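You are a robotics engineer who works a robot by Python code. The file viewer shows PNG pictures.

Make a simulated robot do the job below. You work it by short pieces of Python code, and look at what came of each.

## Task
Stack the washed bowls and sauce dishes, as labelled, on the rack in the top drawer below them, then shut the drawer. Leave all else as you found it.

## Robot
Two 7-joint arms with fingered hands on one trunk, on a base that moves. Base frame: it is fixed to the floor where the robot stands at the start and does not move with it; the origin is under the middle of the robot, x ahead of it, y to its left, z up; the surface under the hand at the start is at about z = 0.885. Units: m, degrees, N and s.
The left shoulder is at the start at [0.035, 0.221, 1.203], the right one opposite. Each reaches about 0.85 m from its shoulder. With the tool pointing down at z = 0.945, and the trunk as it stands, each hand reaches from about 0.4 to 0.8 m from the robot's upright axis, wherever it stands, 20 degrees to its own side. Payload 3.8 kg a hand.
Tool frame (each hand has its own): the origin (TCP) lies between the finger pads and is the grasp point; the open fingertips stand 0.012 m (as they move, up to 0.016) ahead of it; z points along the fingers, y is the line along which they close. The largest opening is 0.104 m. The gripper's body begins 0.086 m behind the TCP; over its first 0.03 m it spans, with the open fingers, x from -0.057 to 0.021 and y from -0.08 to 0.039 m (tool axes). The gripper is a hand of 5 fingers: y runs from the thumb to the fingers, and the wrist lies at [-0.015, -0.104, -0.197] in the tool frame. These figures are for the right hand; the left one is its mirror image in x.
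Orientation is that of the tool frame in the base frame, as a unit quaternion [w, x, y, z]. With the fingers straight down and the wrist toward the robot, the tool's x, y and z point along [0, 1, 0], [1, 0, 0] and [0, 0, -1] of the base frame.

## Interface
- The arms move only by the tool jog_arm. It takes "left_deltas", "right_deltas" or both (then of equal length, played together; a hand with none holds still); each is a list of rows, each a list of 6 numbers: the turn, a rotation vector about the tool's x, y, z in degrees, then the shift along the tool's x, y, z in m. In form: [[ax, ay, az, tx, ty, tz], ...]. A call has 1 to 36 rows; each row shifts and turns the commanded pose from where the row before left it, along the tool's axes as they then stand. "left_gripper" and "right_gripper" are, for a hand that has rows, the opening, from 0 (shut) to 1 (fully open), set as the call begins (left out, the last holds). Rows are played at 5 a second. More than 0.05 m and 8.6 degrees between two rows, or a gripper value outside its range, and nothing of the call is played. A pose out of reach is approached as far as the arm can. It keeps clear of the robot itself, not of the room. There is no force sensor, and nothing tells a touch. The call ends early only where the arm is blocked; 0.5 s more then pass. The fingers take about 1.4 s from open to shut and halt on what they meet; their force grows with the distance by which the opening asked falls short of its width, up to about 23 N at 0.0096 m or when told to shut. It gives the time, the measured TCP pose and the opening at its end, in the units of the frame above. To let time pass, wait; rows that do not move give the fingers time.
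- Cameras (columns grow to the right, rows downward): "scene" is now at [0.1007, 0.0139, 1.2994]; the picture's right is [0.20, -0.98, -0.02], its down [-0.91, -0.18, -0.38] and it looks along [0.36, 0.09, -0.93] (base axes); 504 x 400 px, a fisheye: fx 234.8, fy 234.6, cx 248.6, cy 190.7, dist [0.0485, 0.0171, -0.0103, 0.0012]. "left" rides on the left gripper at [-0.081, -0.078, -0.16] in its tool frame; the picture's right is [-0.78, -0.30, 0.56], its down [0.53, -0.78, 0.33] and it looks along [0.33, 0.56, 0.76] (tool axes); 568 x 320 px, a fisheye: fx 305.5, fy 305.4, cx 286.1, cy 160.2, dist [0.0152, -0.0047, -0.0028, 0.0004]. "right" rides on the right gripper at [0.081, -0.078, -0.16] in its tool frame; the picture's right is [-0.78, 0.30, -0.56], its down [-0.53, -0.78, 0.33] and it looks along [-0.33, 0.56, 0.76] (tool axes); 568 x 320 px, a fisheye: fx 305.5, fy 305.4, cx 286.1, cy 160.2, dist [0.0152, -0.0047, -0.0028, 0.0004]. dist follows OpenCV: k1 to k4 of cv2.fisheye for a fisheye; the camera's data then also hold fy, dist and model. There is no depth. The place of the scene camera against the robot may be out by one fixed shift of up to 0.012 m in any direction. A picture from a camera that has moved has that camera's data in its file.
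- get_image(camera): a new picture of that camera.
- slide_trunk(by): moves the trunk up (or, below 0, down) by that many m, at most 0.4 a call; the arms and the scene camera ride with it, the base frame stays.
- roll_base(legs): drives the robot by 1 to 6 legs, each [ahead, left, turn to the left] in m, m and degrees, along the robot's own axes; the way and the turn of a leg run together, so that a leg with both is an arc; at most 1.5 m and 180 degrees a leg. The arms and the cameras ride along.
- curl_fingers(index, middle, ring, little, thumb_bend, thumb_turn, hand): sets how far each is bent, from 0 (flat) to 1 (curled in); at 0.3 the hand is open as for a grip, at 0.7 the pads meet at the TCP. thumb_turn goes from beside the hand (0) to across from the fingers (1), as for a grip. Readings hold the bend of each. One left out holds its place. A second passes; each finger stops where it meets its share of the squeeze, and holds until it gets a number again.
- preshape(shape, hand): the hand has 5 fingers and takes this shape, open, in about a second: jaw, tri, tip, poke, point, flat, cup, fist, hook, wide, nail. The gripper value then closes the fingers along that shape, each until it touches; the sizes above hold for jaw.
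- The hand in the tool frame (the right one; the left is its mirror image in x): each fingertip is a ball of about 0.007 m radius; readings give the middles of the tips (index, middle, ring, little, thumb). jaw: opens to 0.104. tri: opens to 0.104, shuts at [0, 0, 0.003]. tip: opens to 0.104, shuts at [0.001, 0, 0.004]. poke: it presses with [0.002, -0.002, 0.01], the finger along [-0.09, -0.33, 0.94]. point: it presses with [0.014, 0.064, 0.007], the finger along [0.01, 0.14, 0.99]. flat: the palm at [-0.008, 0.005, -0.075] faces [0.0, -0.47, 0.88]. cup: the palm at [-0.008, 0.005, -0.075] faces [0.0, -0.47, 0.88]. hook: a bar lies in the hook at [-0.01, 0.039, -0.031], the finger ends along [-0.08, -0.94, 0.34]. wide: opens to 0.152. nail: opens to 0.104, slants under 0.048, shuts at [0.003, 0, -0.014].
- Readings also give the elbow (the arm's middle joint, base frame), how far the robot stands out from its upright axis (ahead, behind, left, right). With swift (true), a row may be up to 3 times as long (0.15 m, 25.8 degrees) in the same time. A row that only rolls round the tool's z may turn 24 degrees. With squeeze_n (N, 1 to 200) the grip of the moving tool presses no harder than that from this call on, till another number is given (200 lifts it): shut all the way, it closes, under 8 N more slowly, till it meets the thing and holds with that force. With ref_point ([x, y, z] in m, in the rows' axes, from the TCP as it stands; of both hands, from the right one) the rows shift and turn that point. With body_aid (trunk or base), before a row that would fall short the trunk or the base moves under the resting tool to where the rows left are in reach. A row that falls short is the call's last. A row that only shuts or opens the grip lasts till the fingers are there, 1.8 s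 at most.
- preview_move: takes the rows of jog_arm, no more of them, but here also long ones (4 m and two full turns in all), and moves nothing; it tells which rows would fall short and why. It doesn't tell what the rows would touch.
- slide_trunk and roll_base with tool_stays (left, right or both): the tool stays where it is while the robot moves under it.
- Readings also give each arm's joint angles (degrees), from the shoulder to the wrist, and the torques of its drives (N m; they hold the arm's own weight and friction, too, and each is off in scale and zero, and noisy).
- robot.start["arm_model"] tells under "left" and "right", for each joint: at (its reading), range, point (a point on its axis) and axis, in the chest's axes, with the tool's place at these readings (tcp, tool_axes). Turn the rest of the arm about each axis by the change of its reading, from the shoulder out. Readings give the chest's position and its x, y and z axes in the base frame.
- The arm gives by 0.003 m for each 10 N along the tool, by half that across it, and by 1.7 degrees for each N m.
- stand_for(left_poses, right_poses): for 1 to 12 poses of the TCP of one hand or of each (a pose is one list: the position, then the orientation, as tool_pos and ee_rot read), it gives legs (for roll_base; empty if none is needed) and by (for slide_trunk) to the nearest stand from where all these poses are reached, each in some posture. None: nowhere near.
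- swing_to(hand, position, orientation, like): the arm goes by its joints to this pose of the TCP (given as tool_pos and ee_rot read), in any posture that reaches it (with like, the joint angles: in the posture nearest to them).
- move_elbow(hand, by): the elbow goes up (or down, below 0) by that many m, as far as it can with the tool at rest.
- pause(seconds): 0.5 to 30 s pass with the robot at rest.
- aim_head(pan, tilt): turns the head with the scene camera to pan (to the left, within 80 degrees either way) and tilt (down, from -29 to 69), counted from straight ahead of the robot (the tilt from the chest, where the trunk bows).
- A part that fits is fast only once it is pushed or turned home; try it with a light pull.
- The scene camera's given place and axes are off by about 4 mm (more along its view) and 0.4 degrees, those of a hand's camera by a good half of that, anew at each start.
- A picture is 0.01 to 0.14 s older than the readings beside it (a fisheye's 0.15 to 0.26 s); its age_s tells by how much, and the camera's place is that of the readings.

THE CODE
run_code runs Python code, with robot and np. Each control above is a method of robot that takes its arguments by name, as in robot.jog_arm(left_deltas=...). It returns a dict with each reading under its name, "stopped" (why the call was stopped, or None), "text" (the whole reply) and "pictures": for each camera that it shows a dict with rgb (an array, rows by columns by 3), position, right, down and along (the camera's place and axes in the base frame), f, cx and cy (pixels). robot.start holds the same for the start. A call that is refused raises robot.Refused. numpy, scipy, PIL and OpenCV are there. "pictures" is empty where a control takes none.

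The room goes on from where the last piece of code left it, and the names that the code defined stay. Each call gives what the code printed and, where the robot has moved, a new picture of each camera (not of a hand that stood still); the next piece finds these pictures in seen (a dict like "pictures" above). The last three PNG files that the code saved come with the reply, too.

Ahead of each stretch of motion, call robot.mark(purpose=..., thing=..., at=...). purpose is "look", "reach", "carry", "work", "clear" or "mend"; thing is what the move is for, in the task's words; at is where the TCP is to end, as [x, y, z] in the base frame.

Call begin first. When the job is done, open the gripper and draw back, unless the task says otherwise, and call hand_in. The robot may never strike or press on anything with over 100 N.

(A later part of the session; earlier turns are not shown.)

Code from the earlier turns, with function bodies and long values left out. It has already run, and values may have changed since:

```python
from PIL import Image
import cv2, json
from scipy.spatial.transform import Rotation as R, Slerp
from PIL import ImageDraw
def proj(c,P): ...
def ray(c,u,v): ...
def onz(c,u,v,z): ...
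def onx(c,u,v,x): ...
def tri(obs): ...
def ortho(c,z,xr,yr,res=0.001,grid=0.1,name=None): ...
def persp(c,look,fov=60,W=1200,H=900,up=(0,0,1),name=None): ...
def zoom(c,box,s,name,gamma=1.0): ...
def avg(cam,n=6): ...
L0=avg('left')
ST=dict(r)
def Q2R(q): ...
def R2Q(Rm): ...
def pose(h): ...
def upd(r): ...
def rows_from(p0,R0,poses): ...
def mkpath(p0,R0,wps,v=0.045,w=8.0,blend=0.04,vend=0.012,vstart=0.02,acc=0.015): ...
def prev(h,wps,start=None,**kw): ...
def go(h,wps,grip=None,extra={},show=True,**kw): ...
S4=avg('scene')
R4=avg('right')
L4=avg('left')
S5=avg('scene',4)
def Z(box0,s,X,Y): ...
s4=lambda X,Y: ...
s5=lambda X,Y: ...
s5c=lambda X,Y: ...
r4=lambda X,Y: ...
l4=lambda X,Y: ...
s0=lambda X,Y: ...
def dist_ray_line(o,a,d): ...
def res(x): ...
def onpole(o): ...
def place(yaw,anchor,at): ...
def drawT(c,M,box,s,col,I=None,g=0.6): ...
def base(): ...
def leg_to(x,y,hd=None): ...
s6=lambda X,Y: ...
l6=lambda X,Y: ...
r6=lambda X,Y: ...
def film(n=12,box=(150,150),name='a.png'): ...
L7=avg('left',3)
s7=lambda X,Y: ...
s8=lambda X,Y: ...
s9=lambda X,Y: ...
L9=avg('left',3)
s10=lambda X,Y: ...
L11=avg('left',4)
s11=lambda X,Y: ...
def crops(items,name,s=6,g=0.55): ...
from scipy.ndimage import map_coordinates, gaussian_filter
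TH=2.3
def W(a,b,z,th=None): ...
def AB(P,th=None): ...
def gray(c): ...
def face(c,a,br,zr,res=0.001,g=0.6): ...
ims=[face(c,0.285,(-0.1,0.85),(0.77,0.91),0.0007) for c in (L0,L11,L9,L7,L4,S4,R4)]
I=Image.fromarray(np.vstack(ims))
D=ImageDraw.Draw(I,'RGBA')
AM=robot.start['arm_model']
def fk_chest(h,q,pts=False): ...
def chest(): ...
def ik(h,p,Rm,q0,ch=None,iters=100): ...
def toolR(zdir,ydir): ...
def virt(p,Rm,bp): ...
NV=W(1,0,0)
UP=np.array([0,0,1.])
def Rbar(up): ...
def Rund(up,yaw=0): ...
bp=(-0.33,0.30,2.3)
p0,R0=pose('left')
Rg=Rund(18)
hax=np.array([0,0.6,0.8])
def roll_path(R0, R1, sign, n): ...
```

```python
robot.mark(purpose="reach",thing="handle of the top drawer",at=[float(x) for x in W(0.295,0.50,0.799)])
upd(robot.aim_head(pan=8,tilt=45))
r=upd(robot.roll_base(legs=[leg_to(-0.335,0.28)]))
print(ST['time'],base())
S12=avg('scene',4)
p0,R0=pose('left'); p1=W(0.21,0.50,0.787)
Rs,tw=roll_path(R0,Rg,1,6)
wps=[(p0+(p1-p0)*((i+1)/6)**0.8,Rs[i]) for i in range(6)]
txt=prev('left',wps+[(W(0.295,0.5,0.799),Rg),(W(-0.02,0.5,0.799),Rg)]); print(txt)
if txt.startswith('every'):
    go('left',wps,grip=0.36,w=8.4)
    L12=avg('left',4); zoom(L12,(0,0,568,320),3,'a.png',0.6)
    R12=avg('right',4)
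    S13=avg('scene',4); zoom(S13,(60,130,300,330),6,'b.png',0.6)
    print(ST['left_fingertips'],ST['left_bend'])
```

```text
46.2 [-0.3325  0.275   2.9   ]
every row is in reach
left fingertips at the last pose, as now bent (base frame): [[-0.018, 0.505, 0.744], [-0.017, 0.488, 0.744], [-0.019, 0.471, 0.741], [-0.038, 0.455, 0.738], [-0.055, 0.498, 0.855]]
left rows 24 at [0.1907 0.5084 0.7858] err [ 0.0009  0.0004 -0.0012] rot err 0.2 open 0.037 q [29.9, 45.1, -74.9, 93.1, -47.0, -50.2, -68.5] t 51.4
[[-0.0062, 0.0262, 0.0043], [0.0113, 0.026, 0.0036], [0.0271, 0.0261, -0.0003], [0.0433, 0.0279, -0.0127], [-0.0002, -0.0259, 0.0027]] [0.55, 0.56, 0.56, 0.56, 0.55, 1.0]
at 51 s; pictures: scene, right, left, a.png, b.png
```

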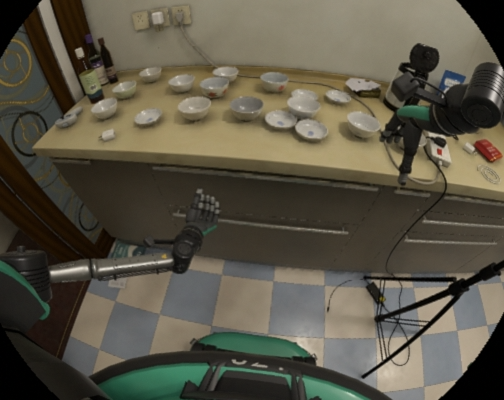

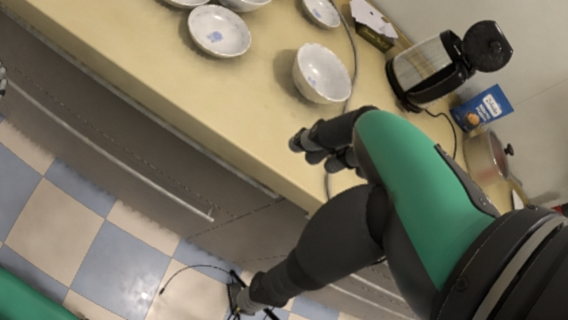

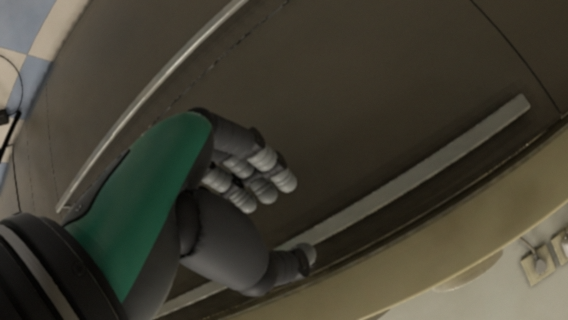

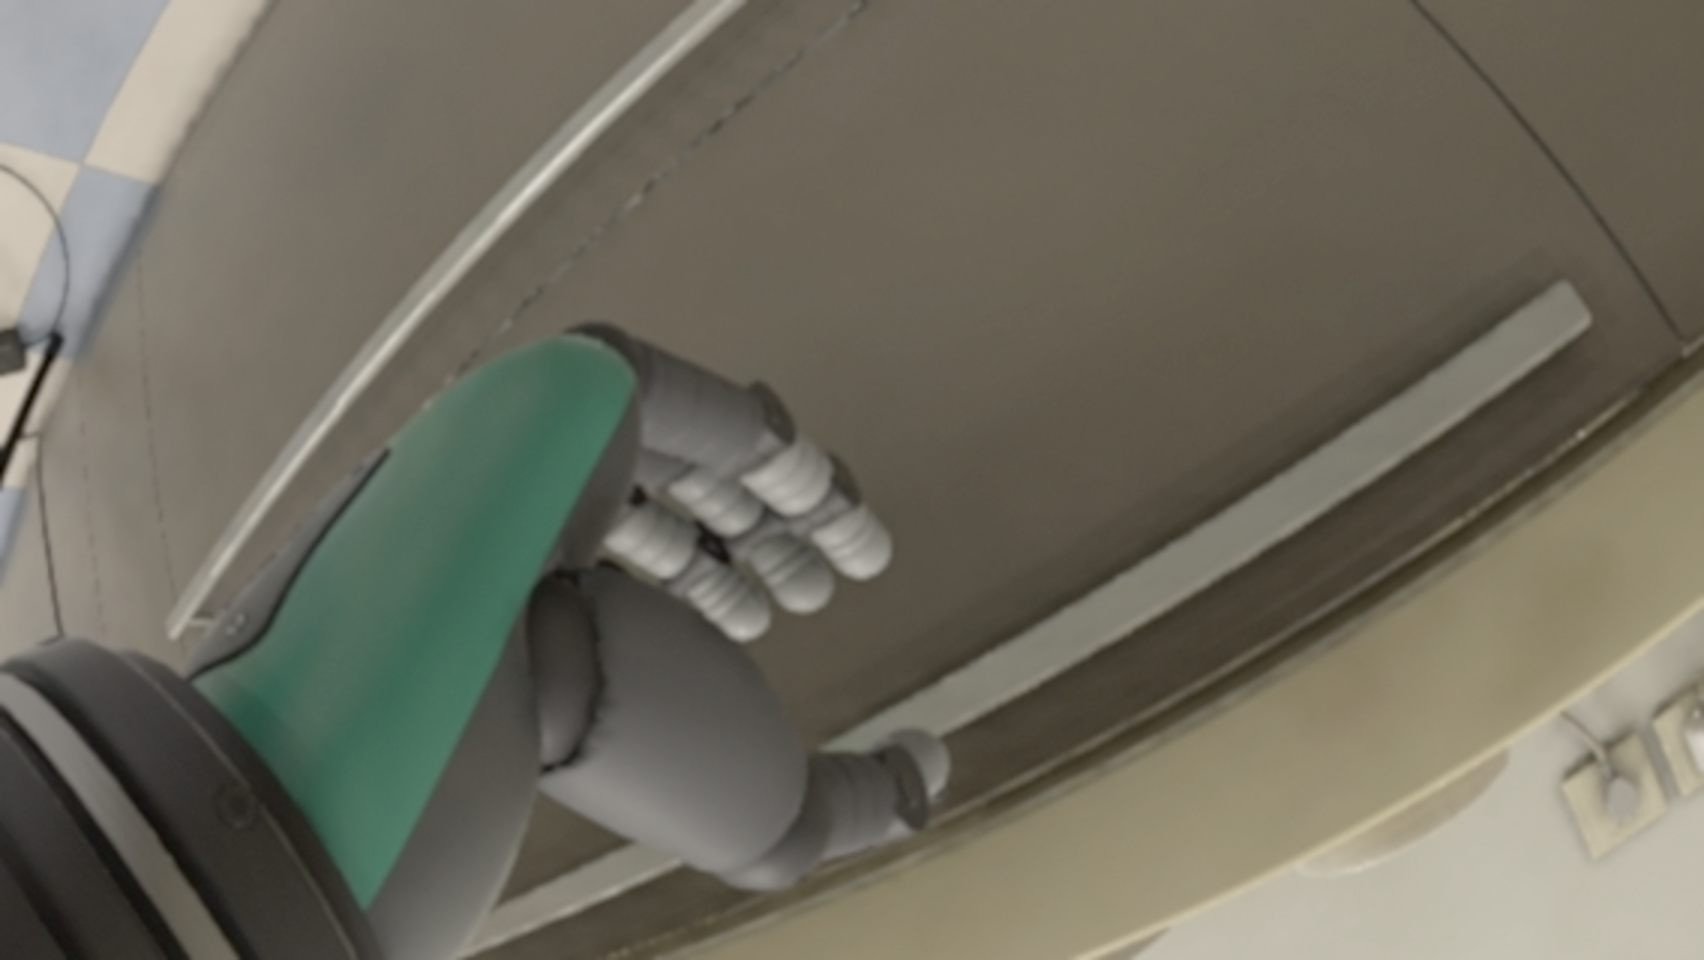

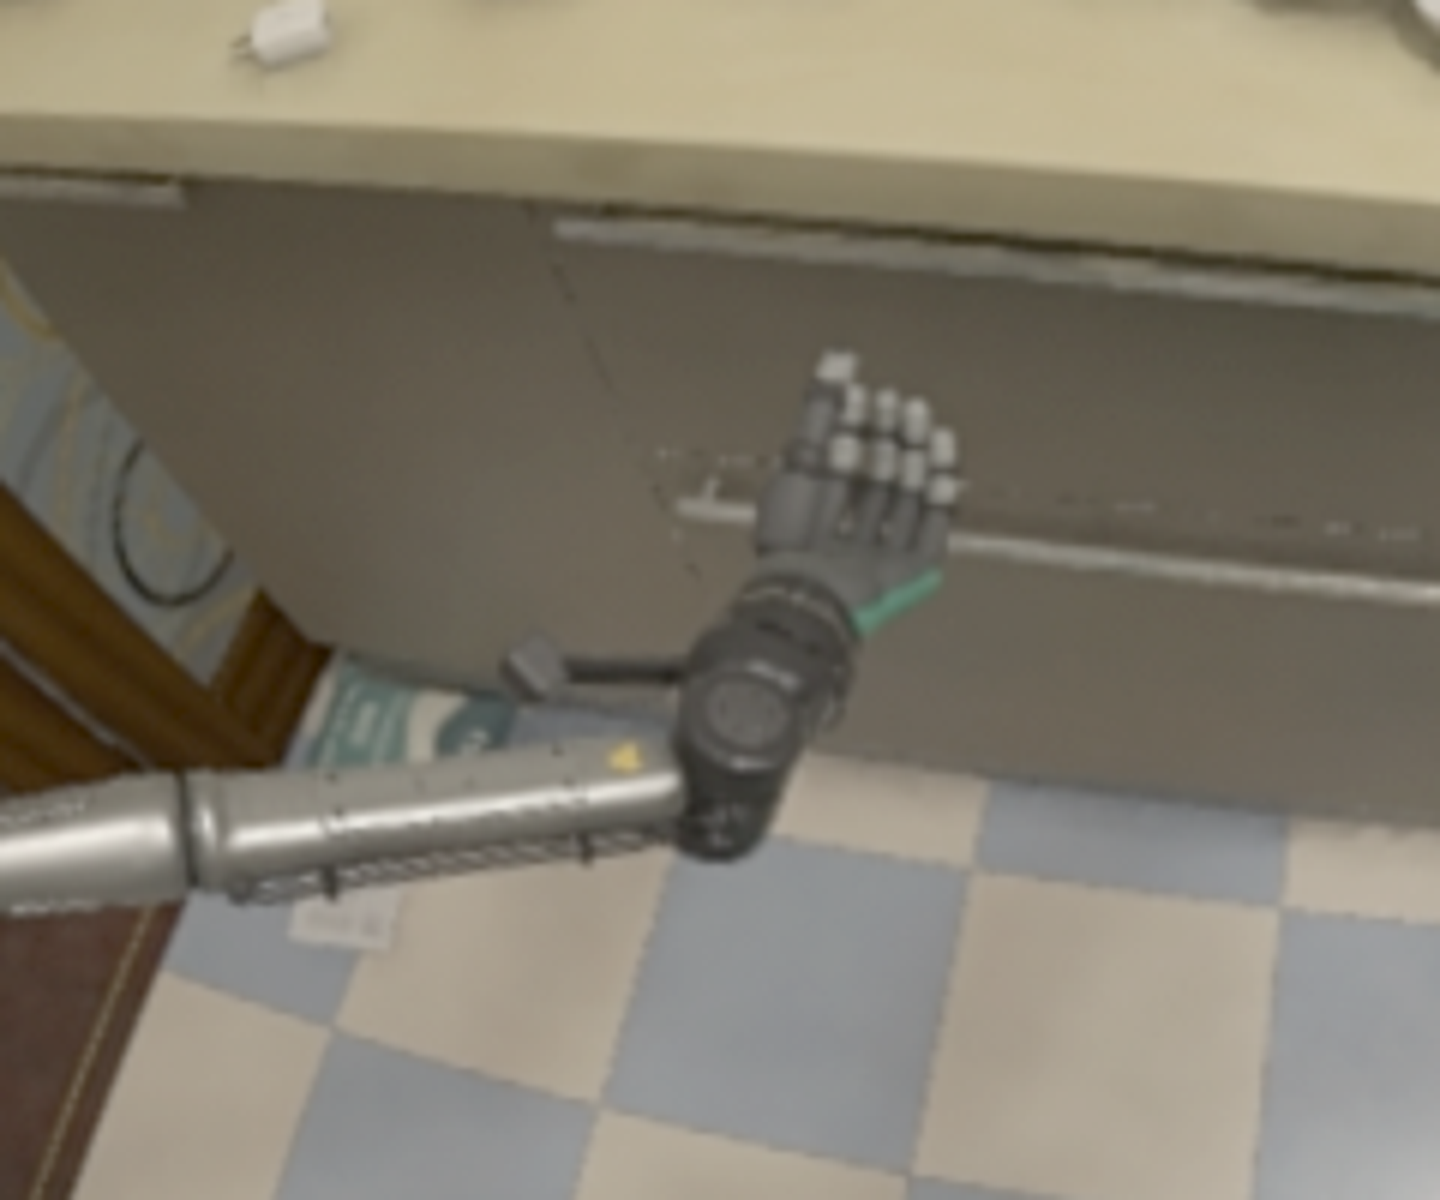

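```python
def prof(c,a,br,zr=(0.77,0.90),res=0.0002):
    im=face(c,a,br,zr,res,1.0).astype(float).mean(-1).mean(1); z=np.arange(zr[1],zr[0],-res)[:len(im)]
    g=np.gradient(gaussian_filter(im,3)); out=[]
    for i in range(2,len(g)-2):
        if abs(g[i])>=abs(g[i-1]) and abs(g[i])>abs(g[i+1]) and abs(g[i])>0.45: out.append((round(z[i],4),round(g[i],1)))
    return [(float(a_),float(b_)) for a_,b_ in out]
print(AB(L12['position']))
for br in ((0.53,0.57),(0.60,0.64)): print(prof(L12,0.295,br))
print('L11',AB(L11['position']),prof(L11,0.295,(0.47,0.50)))
print('L0',AB(L0['position']),prof(L0,0.295,(0.14,0.19)))
print('L9',AB(L9['position']),prof(L9,0.295,(0.42,0.55)))
print('S13',AB(S13['position']),prof(S13,0.295,(0.3,0.55)))
print('R12',AB(R12['position']),prof(R12,0.295,(0.1,0.3)))
e=[(L12,)+Z((0,0),3,1578,300),(L4,)+Z((93-40,81-40),6,297,172),(L9,)+Z((57-40,181-40),6,277,193),(S13,)+Z((60,130),6,557,230)]
P,er=tri(e); print(AB(P),er)
```

```text
[0.03687351 0.5791868  0.8109    ]
[(0.8972, -0.7), (0.8894, 1.2), (0.8868, -3.7), (0.8398, -1.7), (0.8356, -2.9), (0.8328, -0.8), (0.8302, 2.8), (0.828, -2.3), (0.8064, 5.7), (0.8036, -0.8), (0.7914, -4.6), (0.7876, 0.6)]
[(0.8952, -0.6), (0.8896, 2.0), (0.887, -3.9), (0.84, -1.5), (0.8356, -3.3), (0.8304, 3.6), (0.8282, -2.8), (0.823, 0.5), (0.81, -0.5), (0.8064, 5.7), (0.8038, -1.1), (0.7916, -4.3), (0.788, 0.6)]
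L11 [0.0954655  0.42581183 0.9186    ] [(0.881, 0.8), (0.8286, -3.7), (0.8064, 5.2), (0.801, -1.3), (0.789, -2.7)]
L0 [0.13117664 0.13134146 0.9185    ] [(0.8948, 0.6), (0.8928, 0.6), (0.887, 0.5), (0.8848, 0.5), (0.8778, -0.8), (0.8292, -3.8), (0.8214, -0.5), (0.809, 4.6), (0.803, -1.1), (0.7914, -2.6)]
L9 [-0.0397506   0.25369964  0.9192    ] [(0.8958, 1.9), (0.8808, -3.0), (0.8332, -2.9), (0.8078, 3.5), (0.8038, -0.8), (0.7916, -2.3)]
S13 [-0.1961653   0.30381722  1.3229    ] [(0.8754, -1.6), (0.8282, -1.3), (0.817, 1.1), (0.7966, -0.8)]
R12 [0.06538437 0.15029709 1.2119    ] [(0.8584, -2.1), (0.8106, -0.7), (0.8014, 0.6), (0.7874, -1.2)]
[0.29555023 0.70062667 0.79943759] [array([ 5.8, -4. ]), array([-1.7,  0.4]), array([-0.2, -1.3]), array([2.3, 0.6])]
at 51 s; pictures: none, as the robot has not moved
```

```python
def grip(h,g,n=None):
    a={h+'_deltas':[[0,0,0,0,0,0]],h+'_gripper':g}
    if n is not None: a['squeeze_n']=n
    r=upd(robot.jog_arm(**a)); print(h,'opening',ST[h+'_opening'],'tips',ST[h+'_fingertips'],'t',ST['time']); return r
go('left',[(W(0.255,0.50,0.797),Rg),(W(0.296,0.50,0.798),Rg,0.015)],vend=0.006)
grip('left',0)
La=robot.get_image(camera='left')['pictures']['left']; zoom(La,(100,80,480,320),4,'a.png',0.6)
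print(ST['left_joint torques'])
if 0.008<ST['left_opening']<0.022:
    robot.mark(purpose="work",thing="pull the top drawer open",at=[float(x) for x in W(-0.02,0.50,0.799)])
    go('left',[(W(0.24,0.50,0.798),Rg)],v=0.015,vstart=0.008,acc=0.005)
    print(ST['left_joint torques'],ST['left_fingertips'])
```

```text
left rows 6 at [0.2753 0.5106 0.7988] err [-0.0004 -0.0009  0.0008] rot err 0.1 open 0.037 q [38.1, 37.3, -72.3, 79.1, -41.5, -41.2, -72.0] t 53.1
left opening 0.0063 tips [[-0.0059, 0.0066, 0.0034], [0.011, 0.0054, 0.0034], [0.028, 0.0104, -0.0002], [0.0426, 0.0074, -0.0118], [-0.0009, -0.0149, 0.0037]] t 55.0
[10.79, 2.51, 6.67, 3.84, -0.83, -0.33, 0.09]
at 55 s; pictures: scene, left, a.png
```

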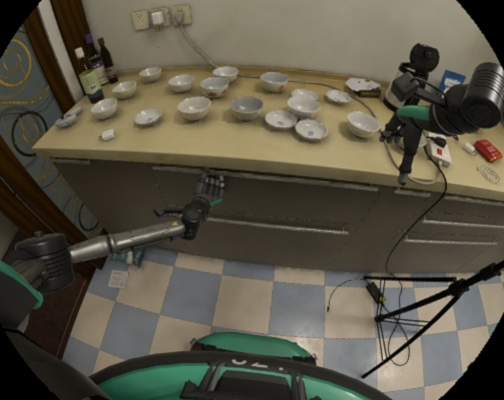

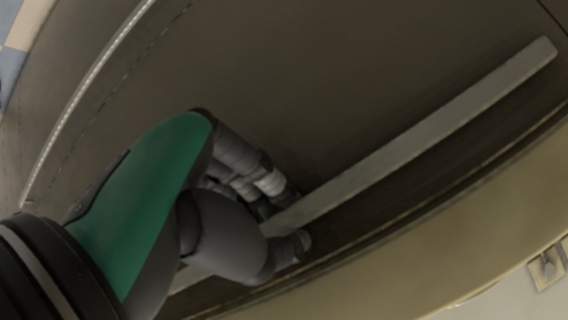

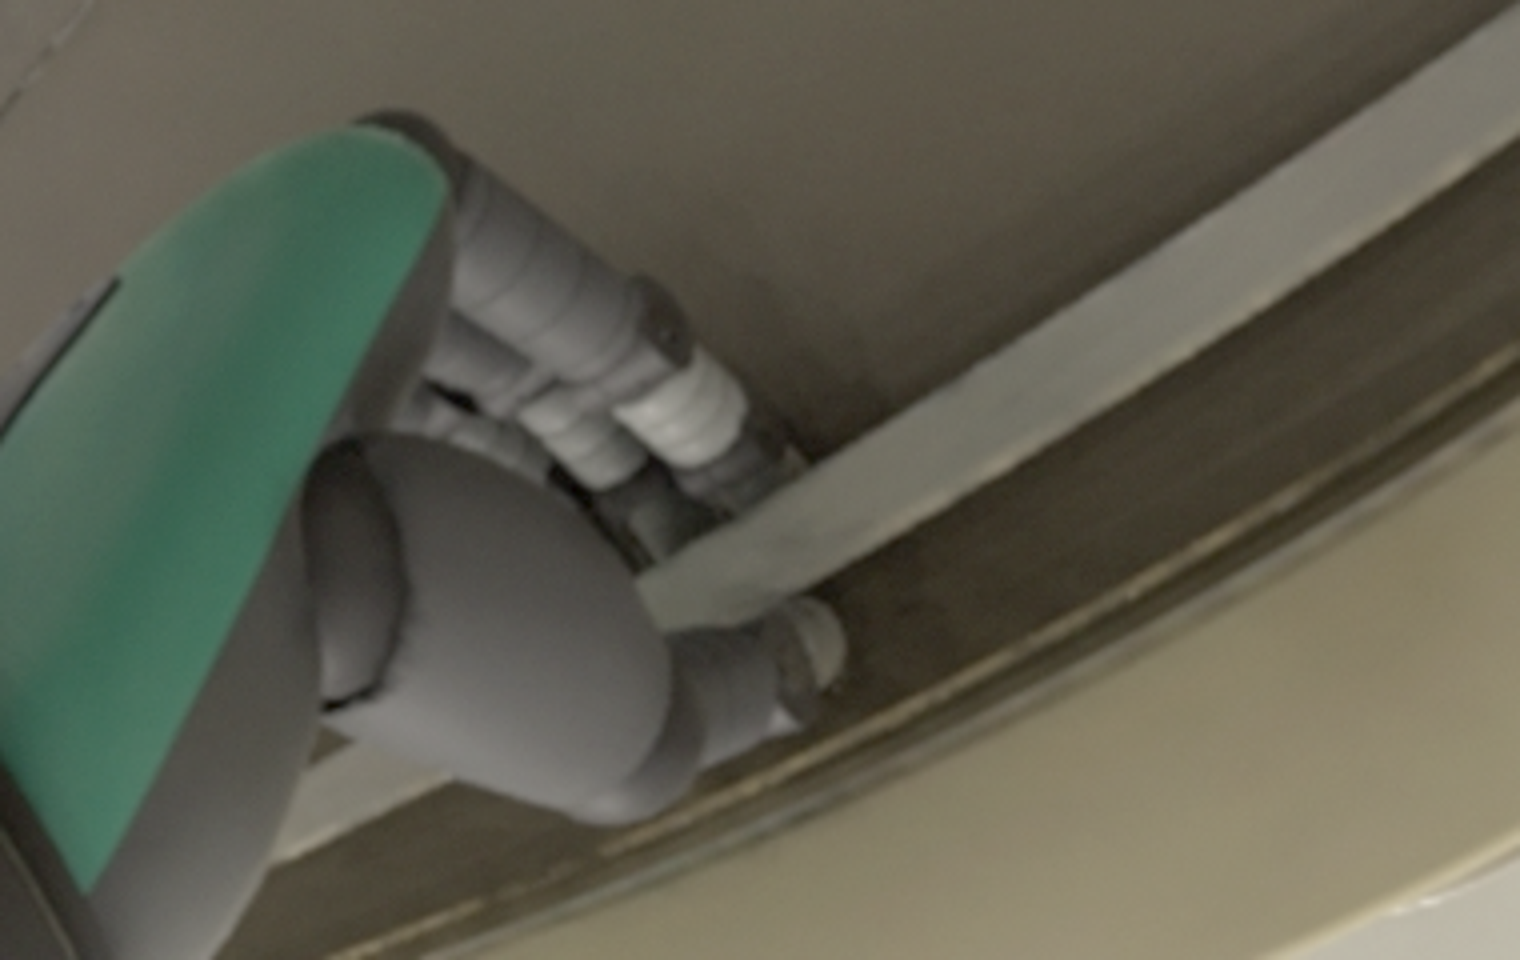

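```python
print(AB(La['position']),prof(La,0.295,(0.55,0.62)))
P,er=tri([(L12,)+Z((0,0),3,1578,300),(La,550.5,46)]); print(AB(P),er)
robot.mark(purpose="work",thing="pull the top drawer open",at=[float(x) for x in W(-0.02,0.50,0.799)])
go('left',[(W(0.235,0.50,0.798),Rg)],v=0.015,vstart=0.008,acc=0.005)
print(ST['left_joint torques'],ST['left_fingertips'])
```

```text
[0.12190176 0.58067566 0.8215    ] [(0.8956, 0.8), (0.8916, -1.8), (0.89, 1.9), (0.888, -4.0), (0.839, -1.7), (0.8368, 0.7), (0.8348, -3.9), (0.8324, -0.8), (0.8304, 2.8), (0.8282, -2.3), (0.8092, -0.5), (0.8052, 6.5), (0.8026, -0.7), (0.7902, -5.3), (0.7864, 0.5)]
[0.29175413 0.69211263 0.79922685] [array([ 0.1, -0.2]), array([-0.2,  0.4])]
left rows 6 at [0.2165 0.5078 0.8007] err [ 0.0018 -0.0012  0.0027] rot err 0.6 open 0.0017 q [33.0, 44.2, -74.5, 91.6, -44.1, -48.6, -71.1] t 56.8
[6.39, 3.63, 4.47, 3.76, -0.13, -0.03, 0.37] [[-0.0066, 0.0041, 0.0028], [0.0113, 0.0022, 0.0018], [0.0275, 0.0064, -0.0004], [0.0416, 0.0067, -0.0125], [-0.001, -0.0105, 0.0023]]
at 57 s; pictures: scene, left
```

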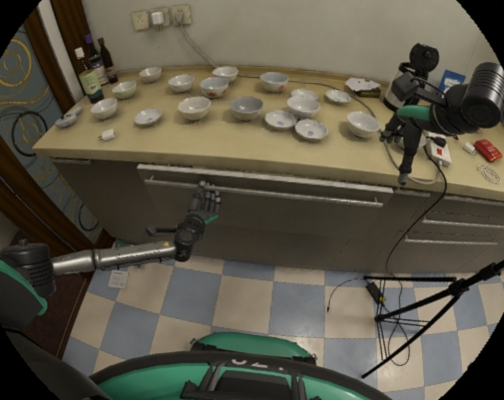

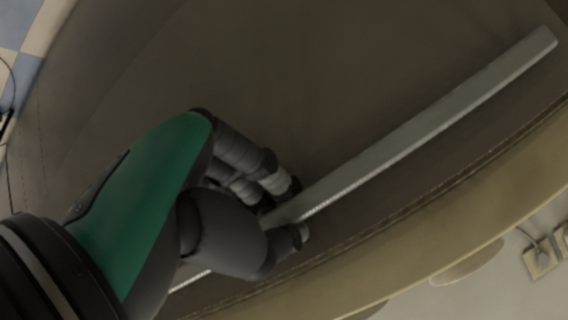

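```python
go('left',[(W(-0.02,0.50,0.798),Rg)],v=0.028,vstart=0.01,vend=0.006,acc=0.005)
print(ST['left_joint torques'],ST['left_fingertips'])
S14=avg('scene',8); R14=avg('right',6); L14=avg('left',4)
zoom(S14,(90,150,420,360),5,'a.png',0.7); zoom(R14,(0,0,400,320),4,'b.png',0.7)
```

```text
left rows 14 at [-0.0398  0.496   0.7977] err [ 0.0002 -0.0028 -0.0003] rot err 0.1 open 0.0014 q [7.9, 59.1, -85.0, 118.2, -68.3, -74.5, -62.5] t 60.0
[-0.68, 6.71, -0.35, 2.56, 0.82, -0.54, 0.52] [[-0.0111, 0.0014, 0.003], [0.0105, -0.0007, 0.0007], [0.0268, 0.0045, -0.0009], [0.0418, 0.0061, -0.0132], [-0.0018, -0.0118, 0.0029]]
at 60 s; pictures: scene, left, a.png, b.png
```

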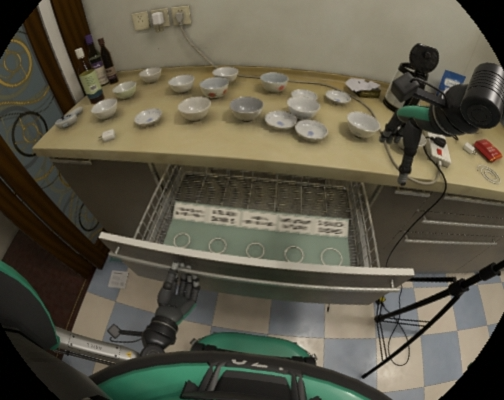

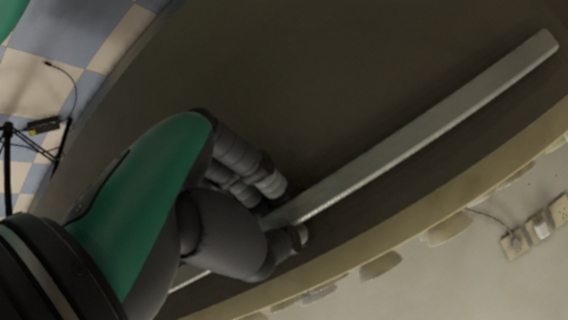

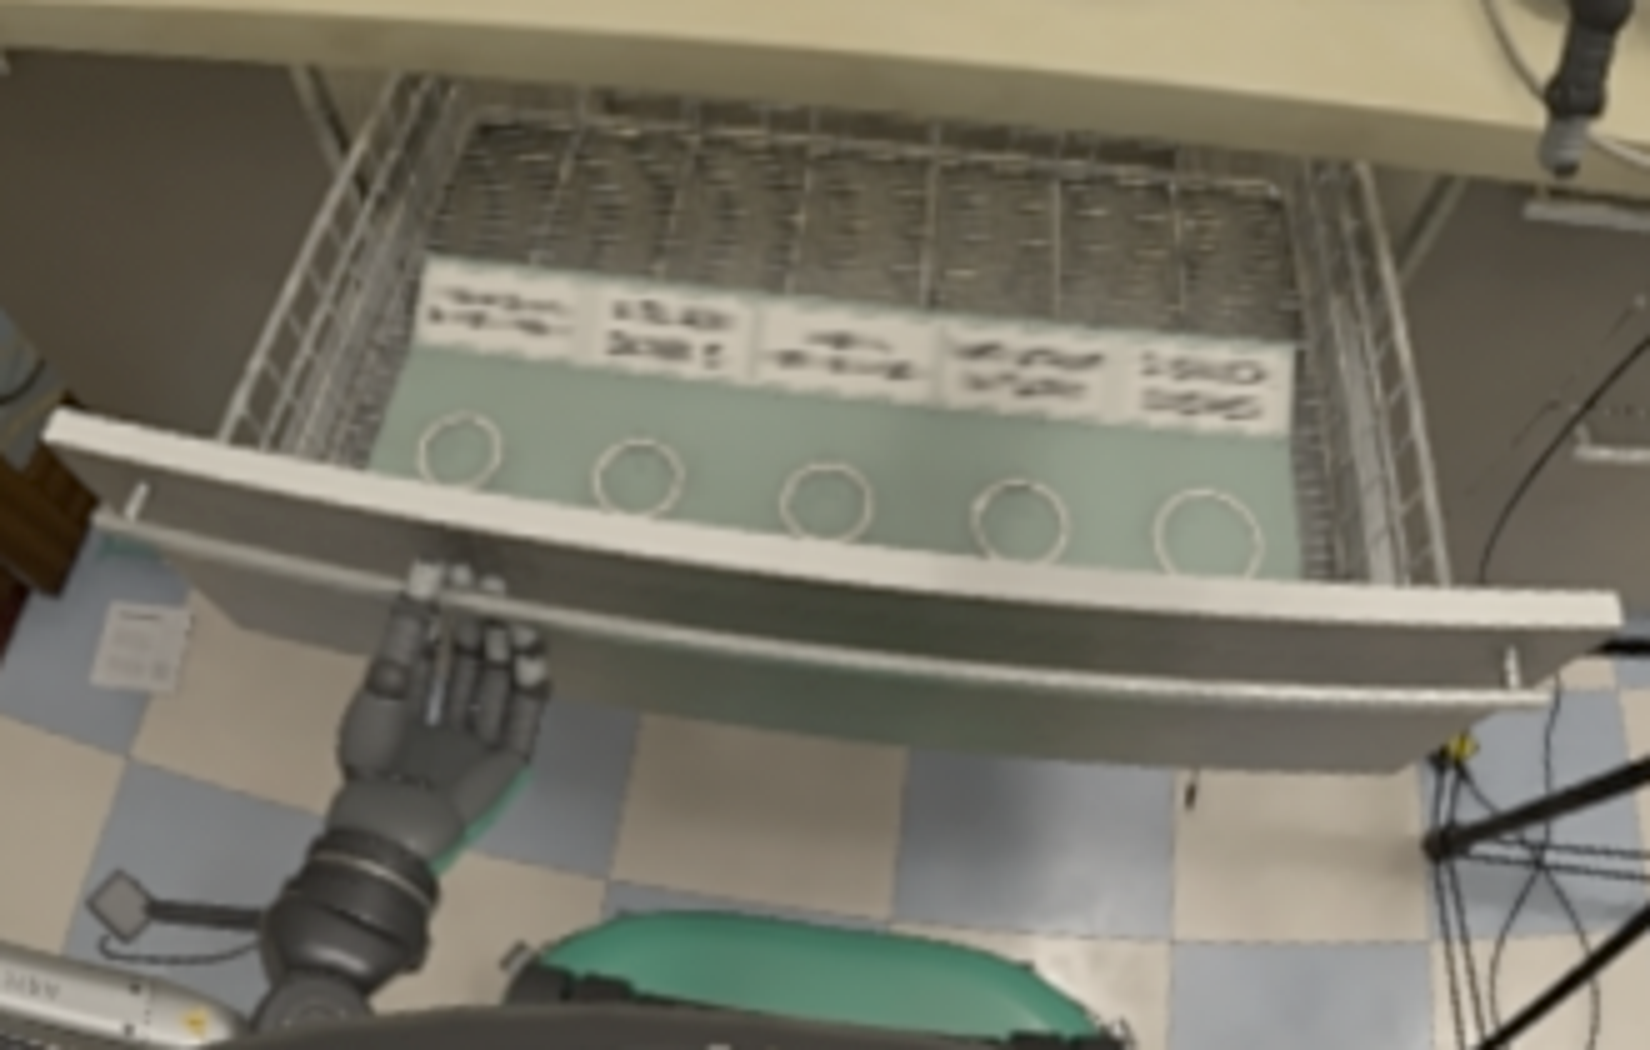

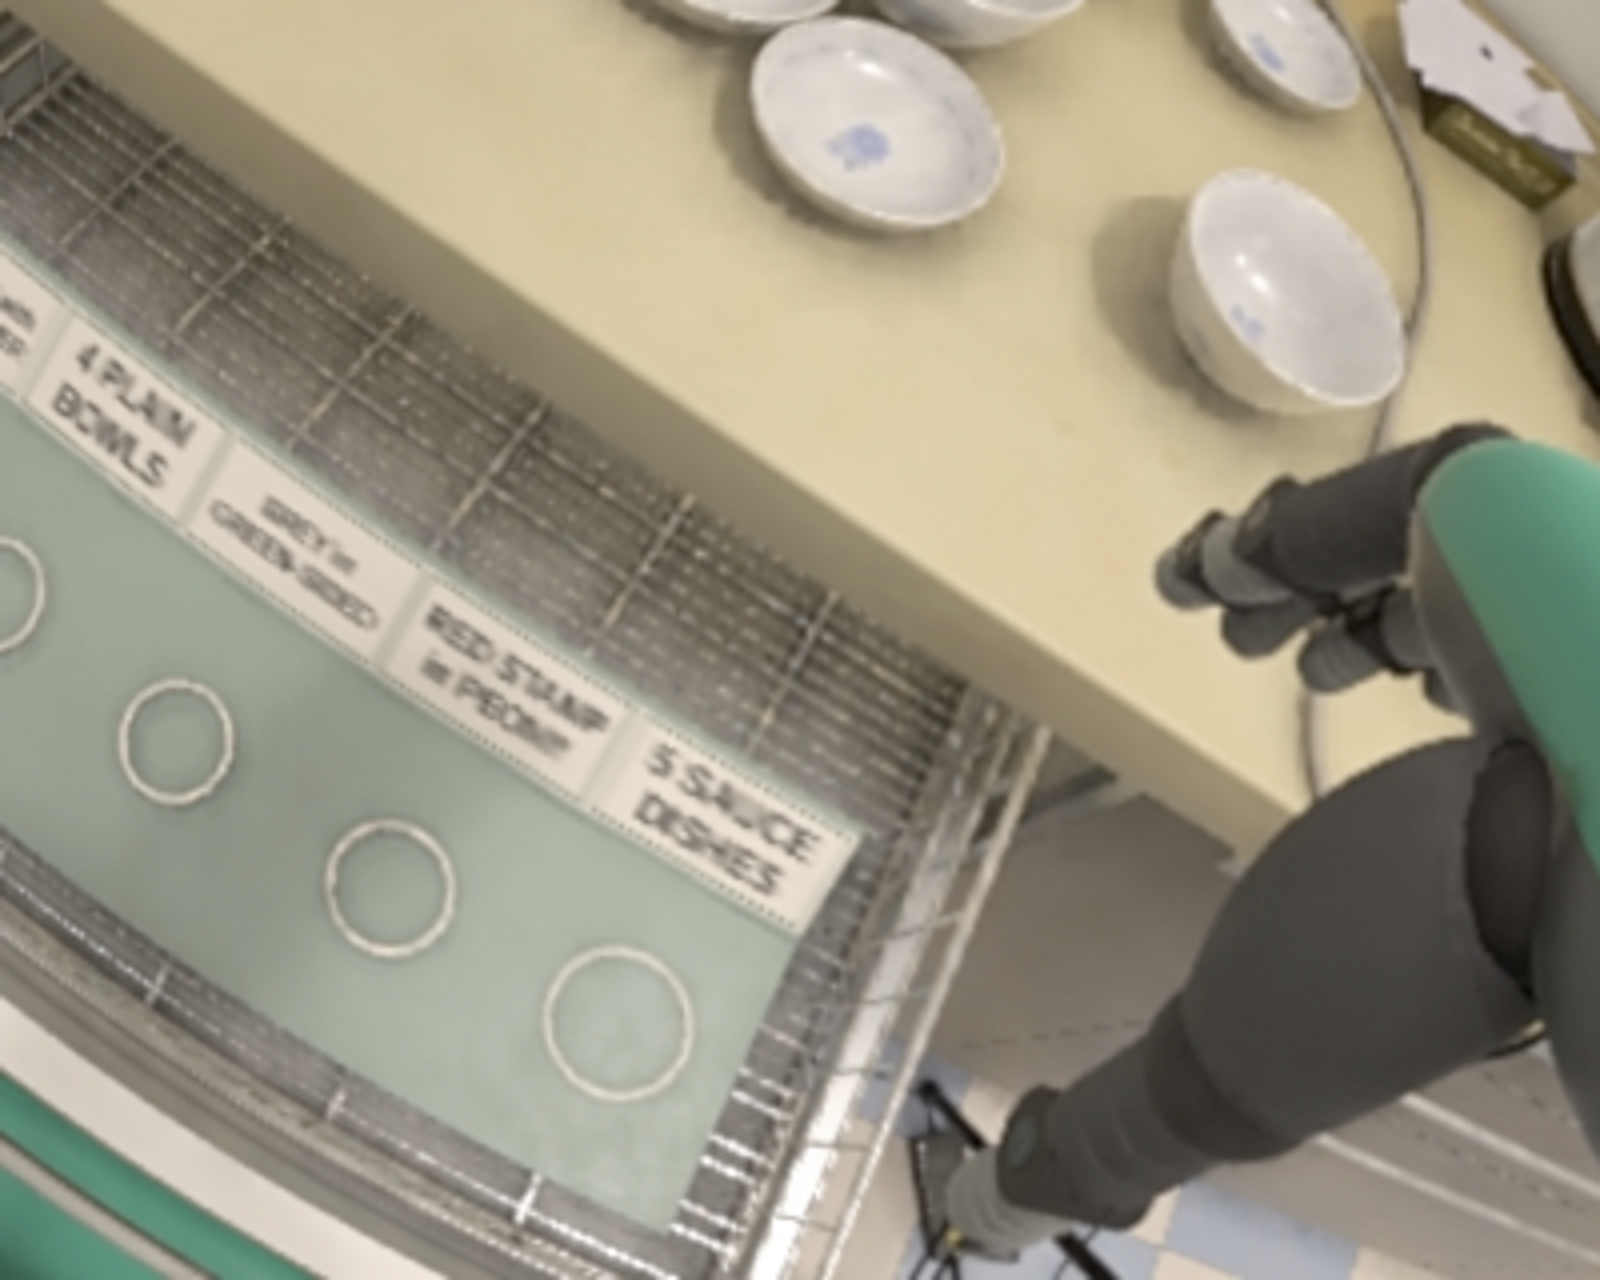

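```python
s14=lambda X,Y:(S14,)+Z((90,150),5,X,Y)
r14=lambda X,Y:(R14,)+Z((0,0),4,X,Y)
for n,a_,b_ in [('ring3',(826,505),(176,742)),('ring4',(1020,524),(390,888)),('ring5',(1208,541),(618,1024)),('matFR',(1298,342),(868,833)),('lab br',(1286,436),(793,932))]:
    P,e=tri([s14(*a_),r14(*b_)]); print(n,AB(P).round(3),e)
def orthoAB(c,z,ar,br,res=0.0006,grid=0.05,g=0.8,lab=True):
    B,A=np.meshgrid(np.arange(br[1],br[0],-res),np.arange(ar[1],ar[0],-res))
    uv=proj(c,W(A,B,z)).astype(np.float32)
    im=cv2.remap(c['rgb'],uv[...,0],uv[...,1],cv2.INTER_CUBIC); im=(255*(im/255.)**g).astype(np.uint8)
    I=Image.fromarray(im); D=ImageDraw.Draw(I,'RGBA')
    if grid:
        for x in np.arange(np.ceil(ar[0]/grid)*grid,ar[1],grid):
            r_=(ar[1]-x)/res; D.line([0,r_,im.shape[1],r_],fill=(255,0,0,50)); D.text((2,r_),'%.2f'%x,fill=(255,255,0))
        for y in np.arange(np.ceil(br[0]/grid)*grid,br[1],grid):
            r_=(br[1]-y)/res; D.line([r_,0,r_,im.shape[0]],fill=(255,0,0,50)); D.text((r_+2,2),'%.2f'%y,fill=(255,255,0))
    return I
zm=0.65
Image.fromarray(np.vstack([np.array(orthoAB(c,zm,(-0.02,0.42),(-0.1,0.8))) for c in (S14,R14)])).save('a.png')
```

```text
ring3 [0.148 0.336 0.59 ] [array([1.4, 1.5]), array([-1.2, -3.6])]
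ring4 [0.148 0.204 0.597] [array([1.5, 1.2]), array([-1.4, -3.1])]
ring5 [0.146 0.075 0.602] [array([1.3, 0.8]), array([-1.5, -2.3])]
matFR [0.282 0.014 0.654] [array([1.3, 0.7]), array([-1.5, -2.3])]
lab br [0.229 0.016 0.612] [array([1. , 0.6]), array([-1. , -1.6])]
at 60 s; pictures: a.png
```

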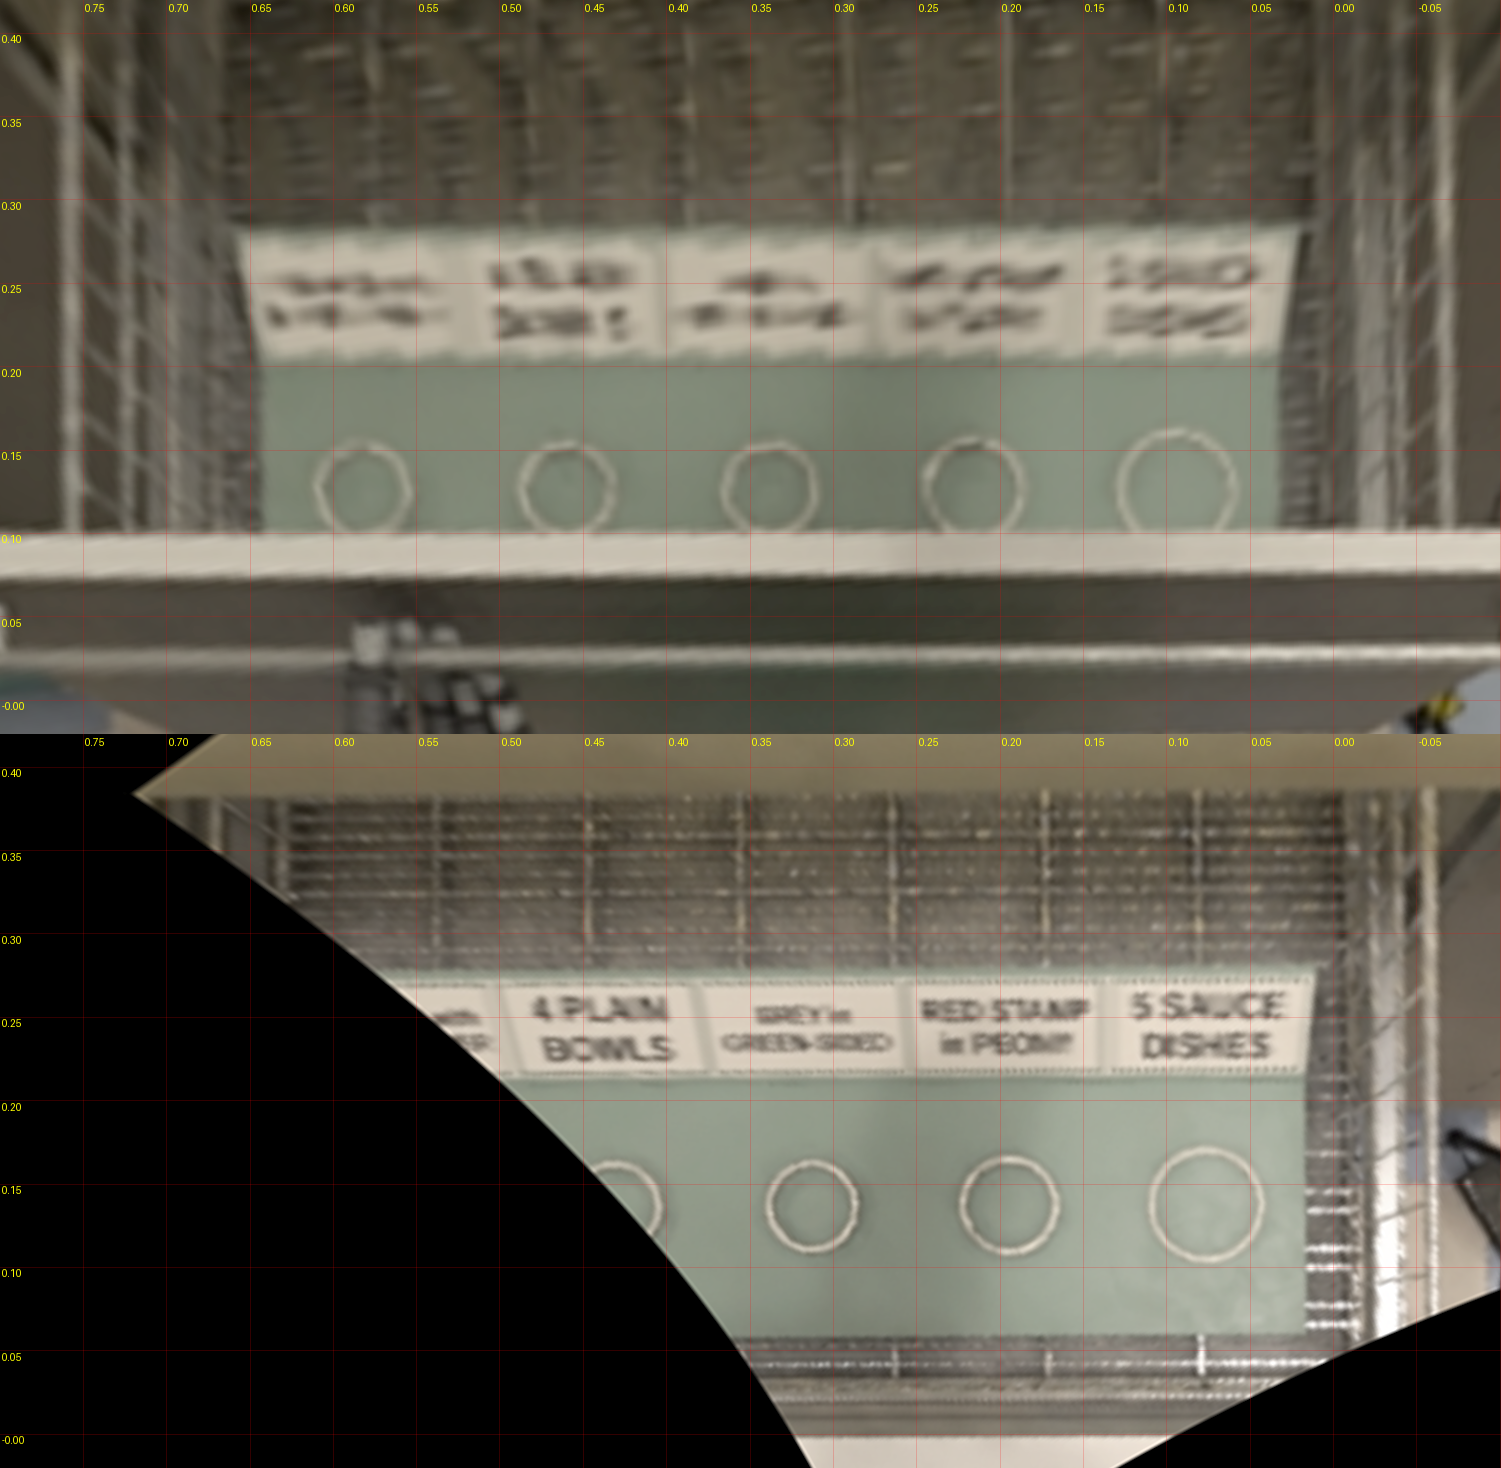

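```python
b=base(); Rb=R.from_euler('z',b[2],degrees=True)
def rb(x,y,z): return Rb.apply([x,y,z])+[b[0],b[1],0]
def Rdown(yaw): return toolR([0,0,-1],[np.cos(np.radians(yaw)),np.sin(np.radians(yaw)),0])
def sf(h,poses): 
    r_=robot.stand_for(**{h+'_poses':[[float(x) for x in list(p)+list(R2Q(Rm))] for p,Rm in poses]}); return r_['text'].replace('\n',' ')
for z in (0.94,0.66):
  for x in (0.7,0.75,0.8,0.85,0.9,1.0,1.1):
    print(z,x,sf('right',[(rb(x,-0.22,z),Rdown(b[2]))]))
for d in (0.6,0.7,0.75,0.8):
    print('side',d,sf('right',[(rb(0.035+d*0.5,-0.22-d*0.866,0.94),Rdown(b[2]-60))]))
print(ST['trunk travel left (down, up)'],ST['stands out'])
zoom(L4,(400,130,568,320),6,'a.png',0.4)
zoom(S12,(150,310,350,400),8,'b.png',0.4)
```

```text
0.94 0.7 legs: [[0.075, 0.0, 0.0]] by: 0.0
0.94 0.75 legs: [[0.075, 0.0, 0.0]] by: -0.2
0.94 0.8 legs: [[0.075, 0.0, 0.0], [0.0, 0.0, 15.0]] by: -0.1
0.94 0.85 legs: [[0.075, -0.075, 0.0], [0.0, 0.0, 30.0]] by: -0.1
0.94 0.9 legs: [[0.075, -0.15, 0.0], [0.0, 0.0, 60.0]] by: -0.1
0.94 1.0 legs: None by: None
0.94 1.1 legs: None by: None
0.66 0.7 legs: [] by: -0.2
0.66 0.75 legs: [[0.075, 0.0, 0.0]] by: -0.2
0.66 0.8 legs: [[0.075, 0.0, 0.0], [0.0, 0.0, 15.0]] by: -0.2
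0.66 0.85 legs: [[0.075, -0.15, 0.0], [0.0, 0.0, 30.0]] by: -0.2
0.66 0.9 legs: [[0.075, -0.15, 0.0], [0.0, 0.0, 60.0]] by: -0.2
0.66 1.0 legs: [[0.075, -0.15, 0.0], [0.0, 0.0, 60.0]] by: -0.2
0.66 1.1 legs: None by: None
side 0.6 legs: [] by: 0.0
side 0.7 legs: [[0.075, -0.075, 0.0]] by: 0.0
side 0.75 legs: [[0.075, -0.15, 0.0]] by: 0.0
side 0.8 legs: [[0.075, -0.225, 0.0]] by: 0.0
[-0.278, 0.179] [0.54, 0.388, 0.523, 0.559]
at 60 s; pictures: scene, a.png, b.png
```

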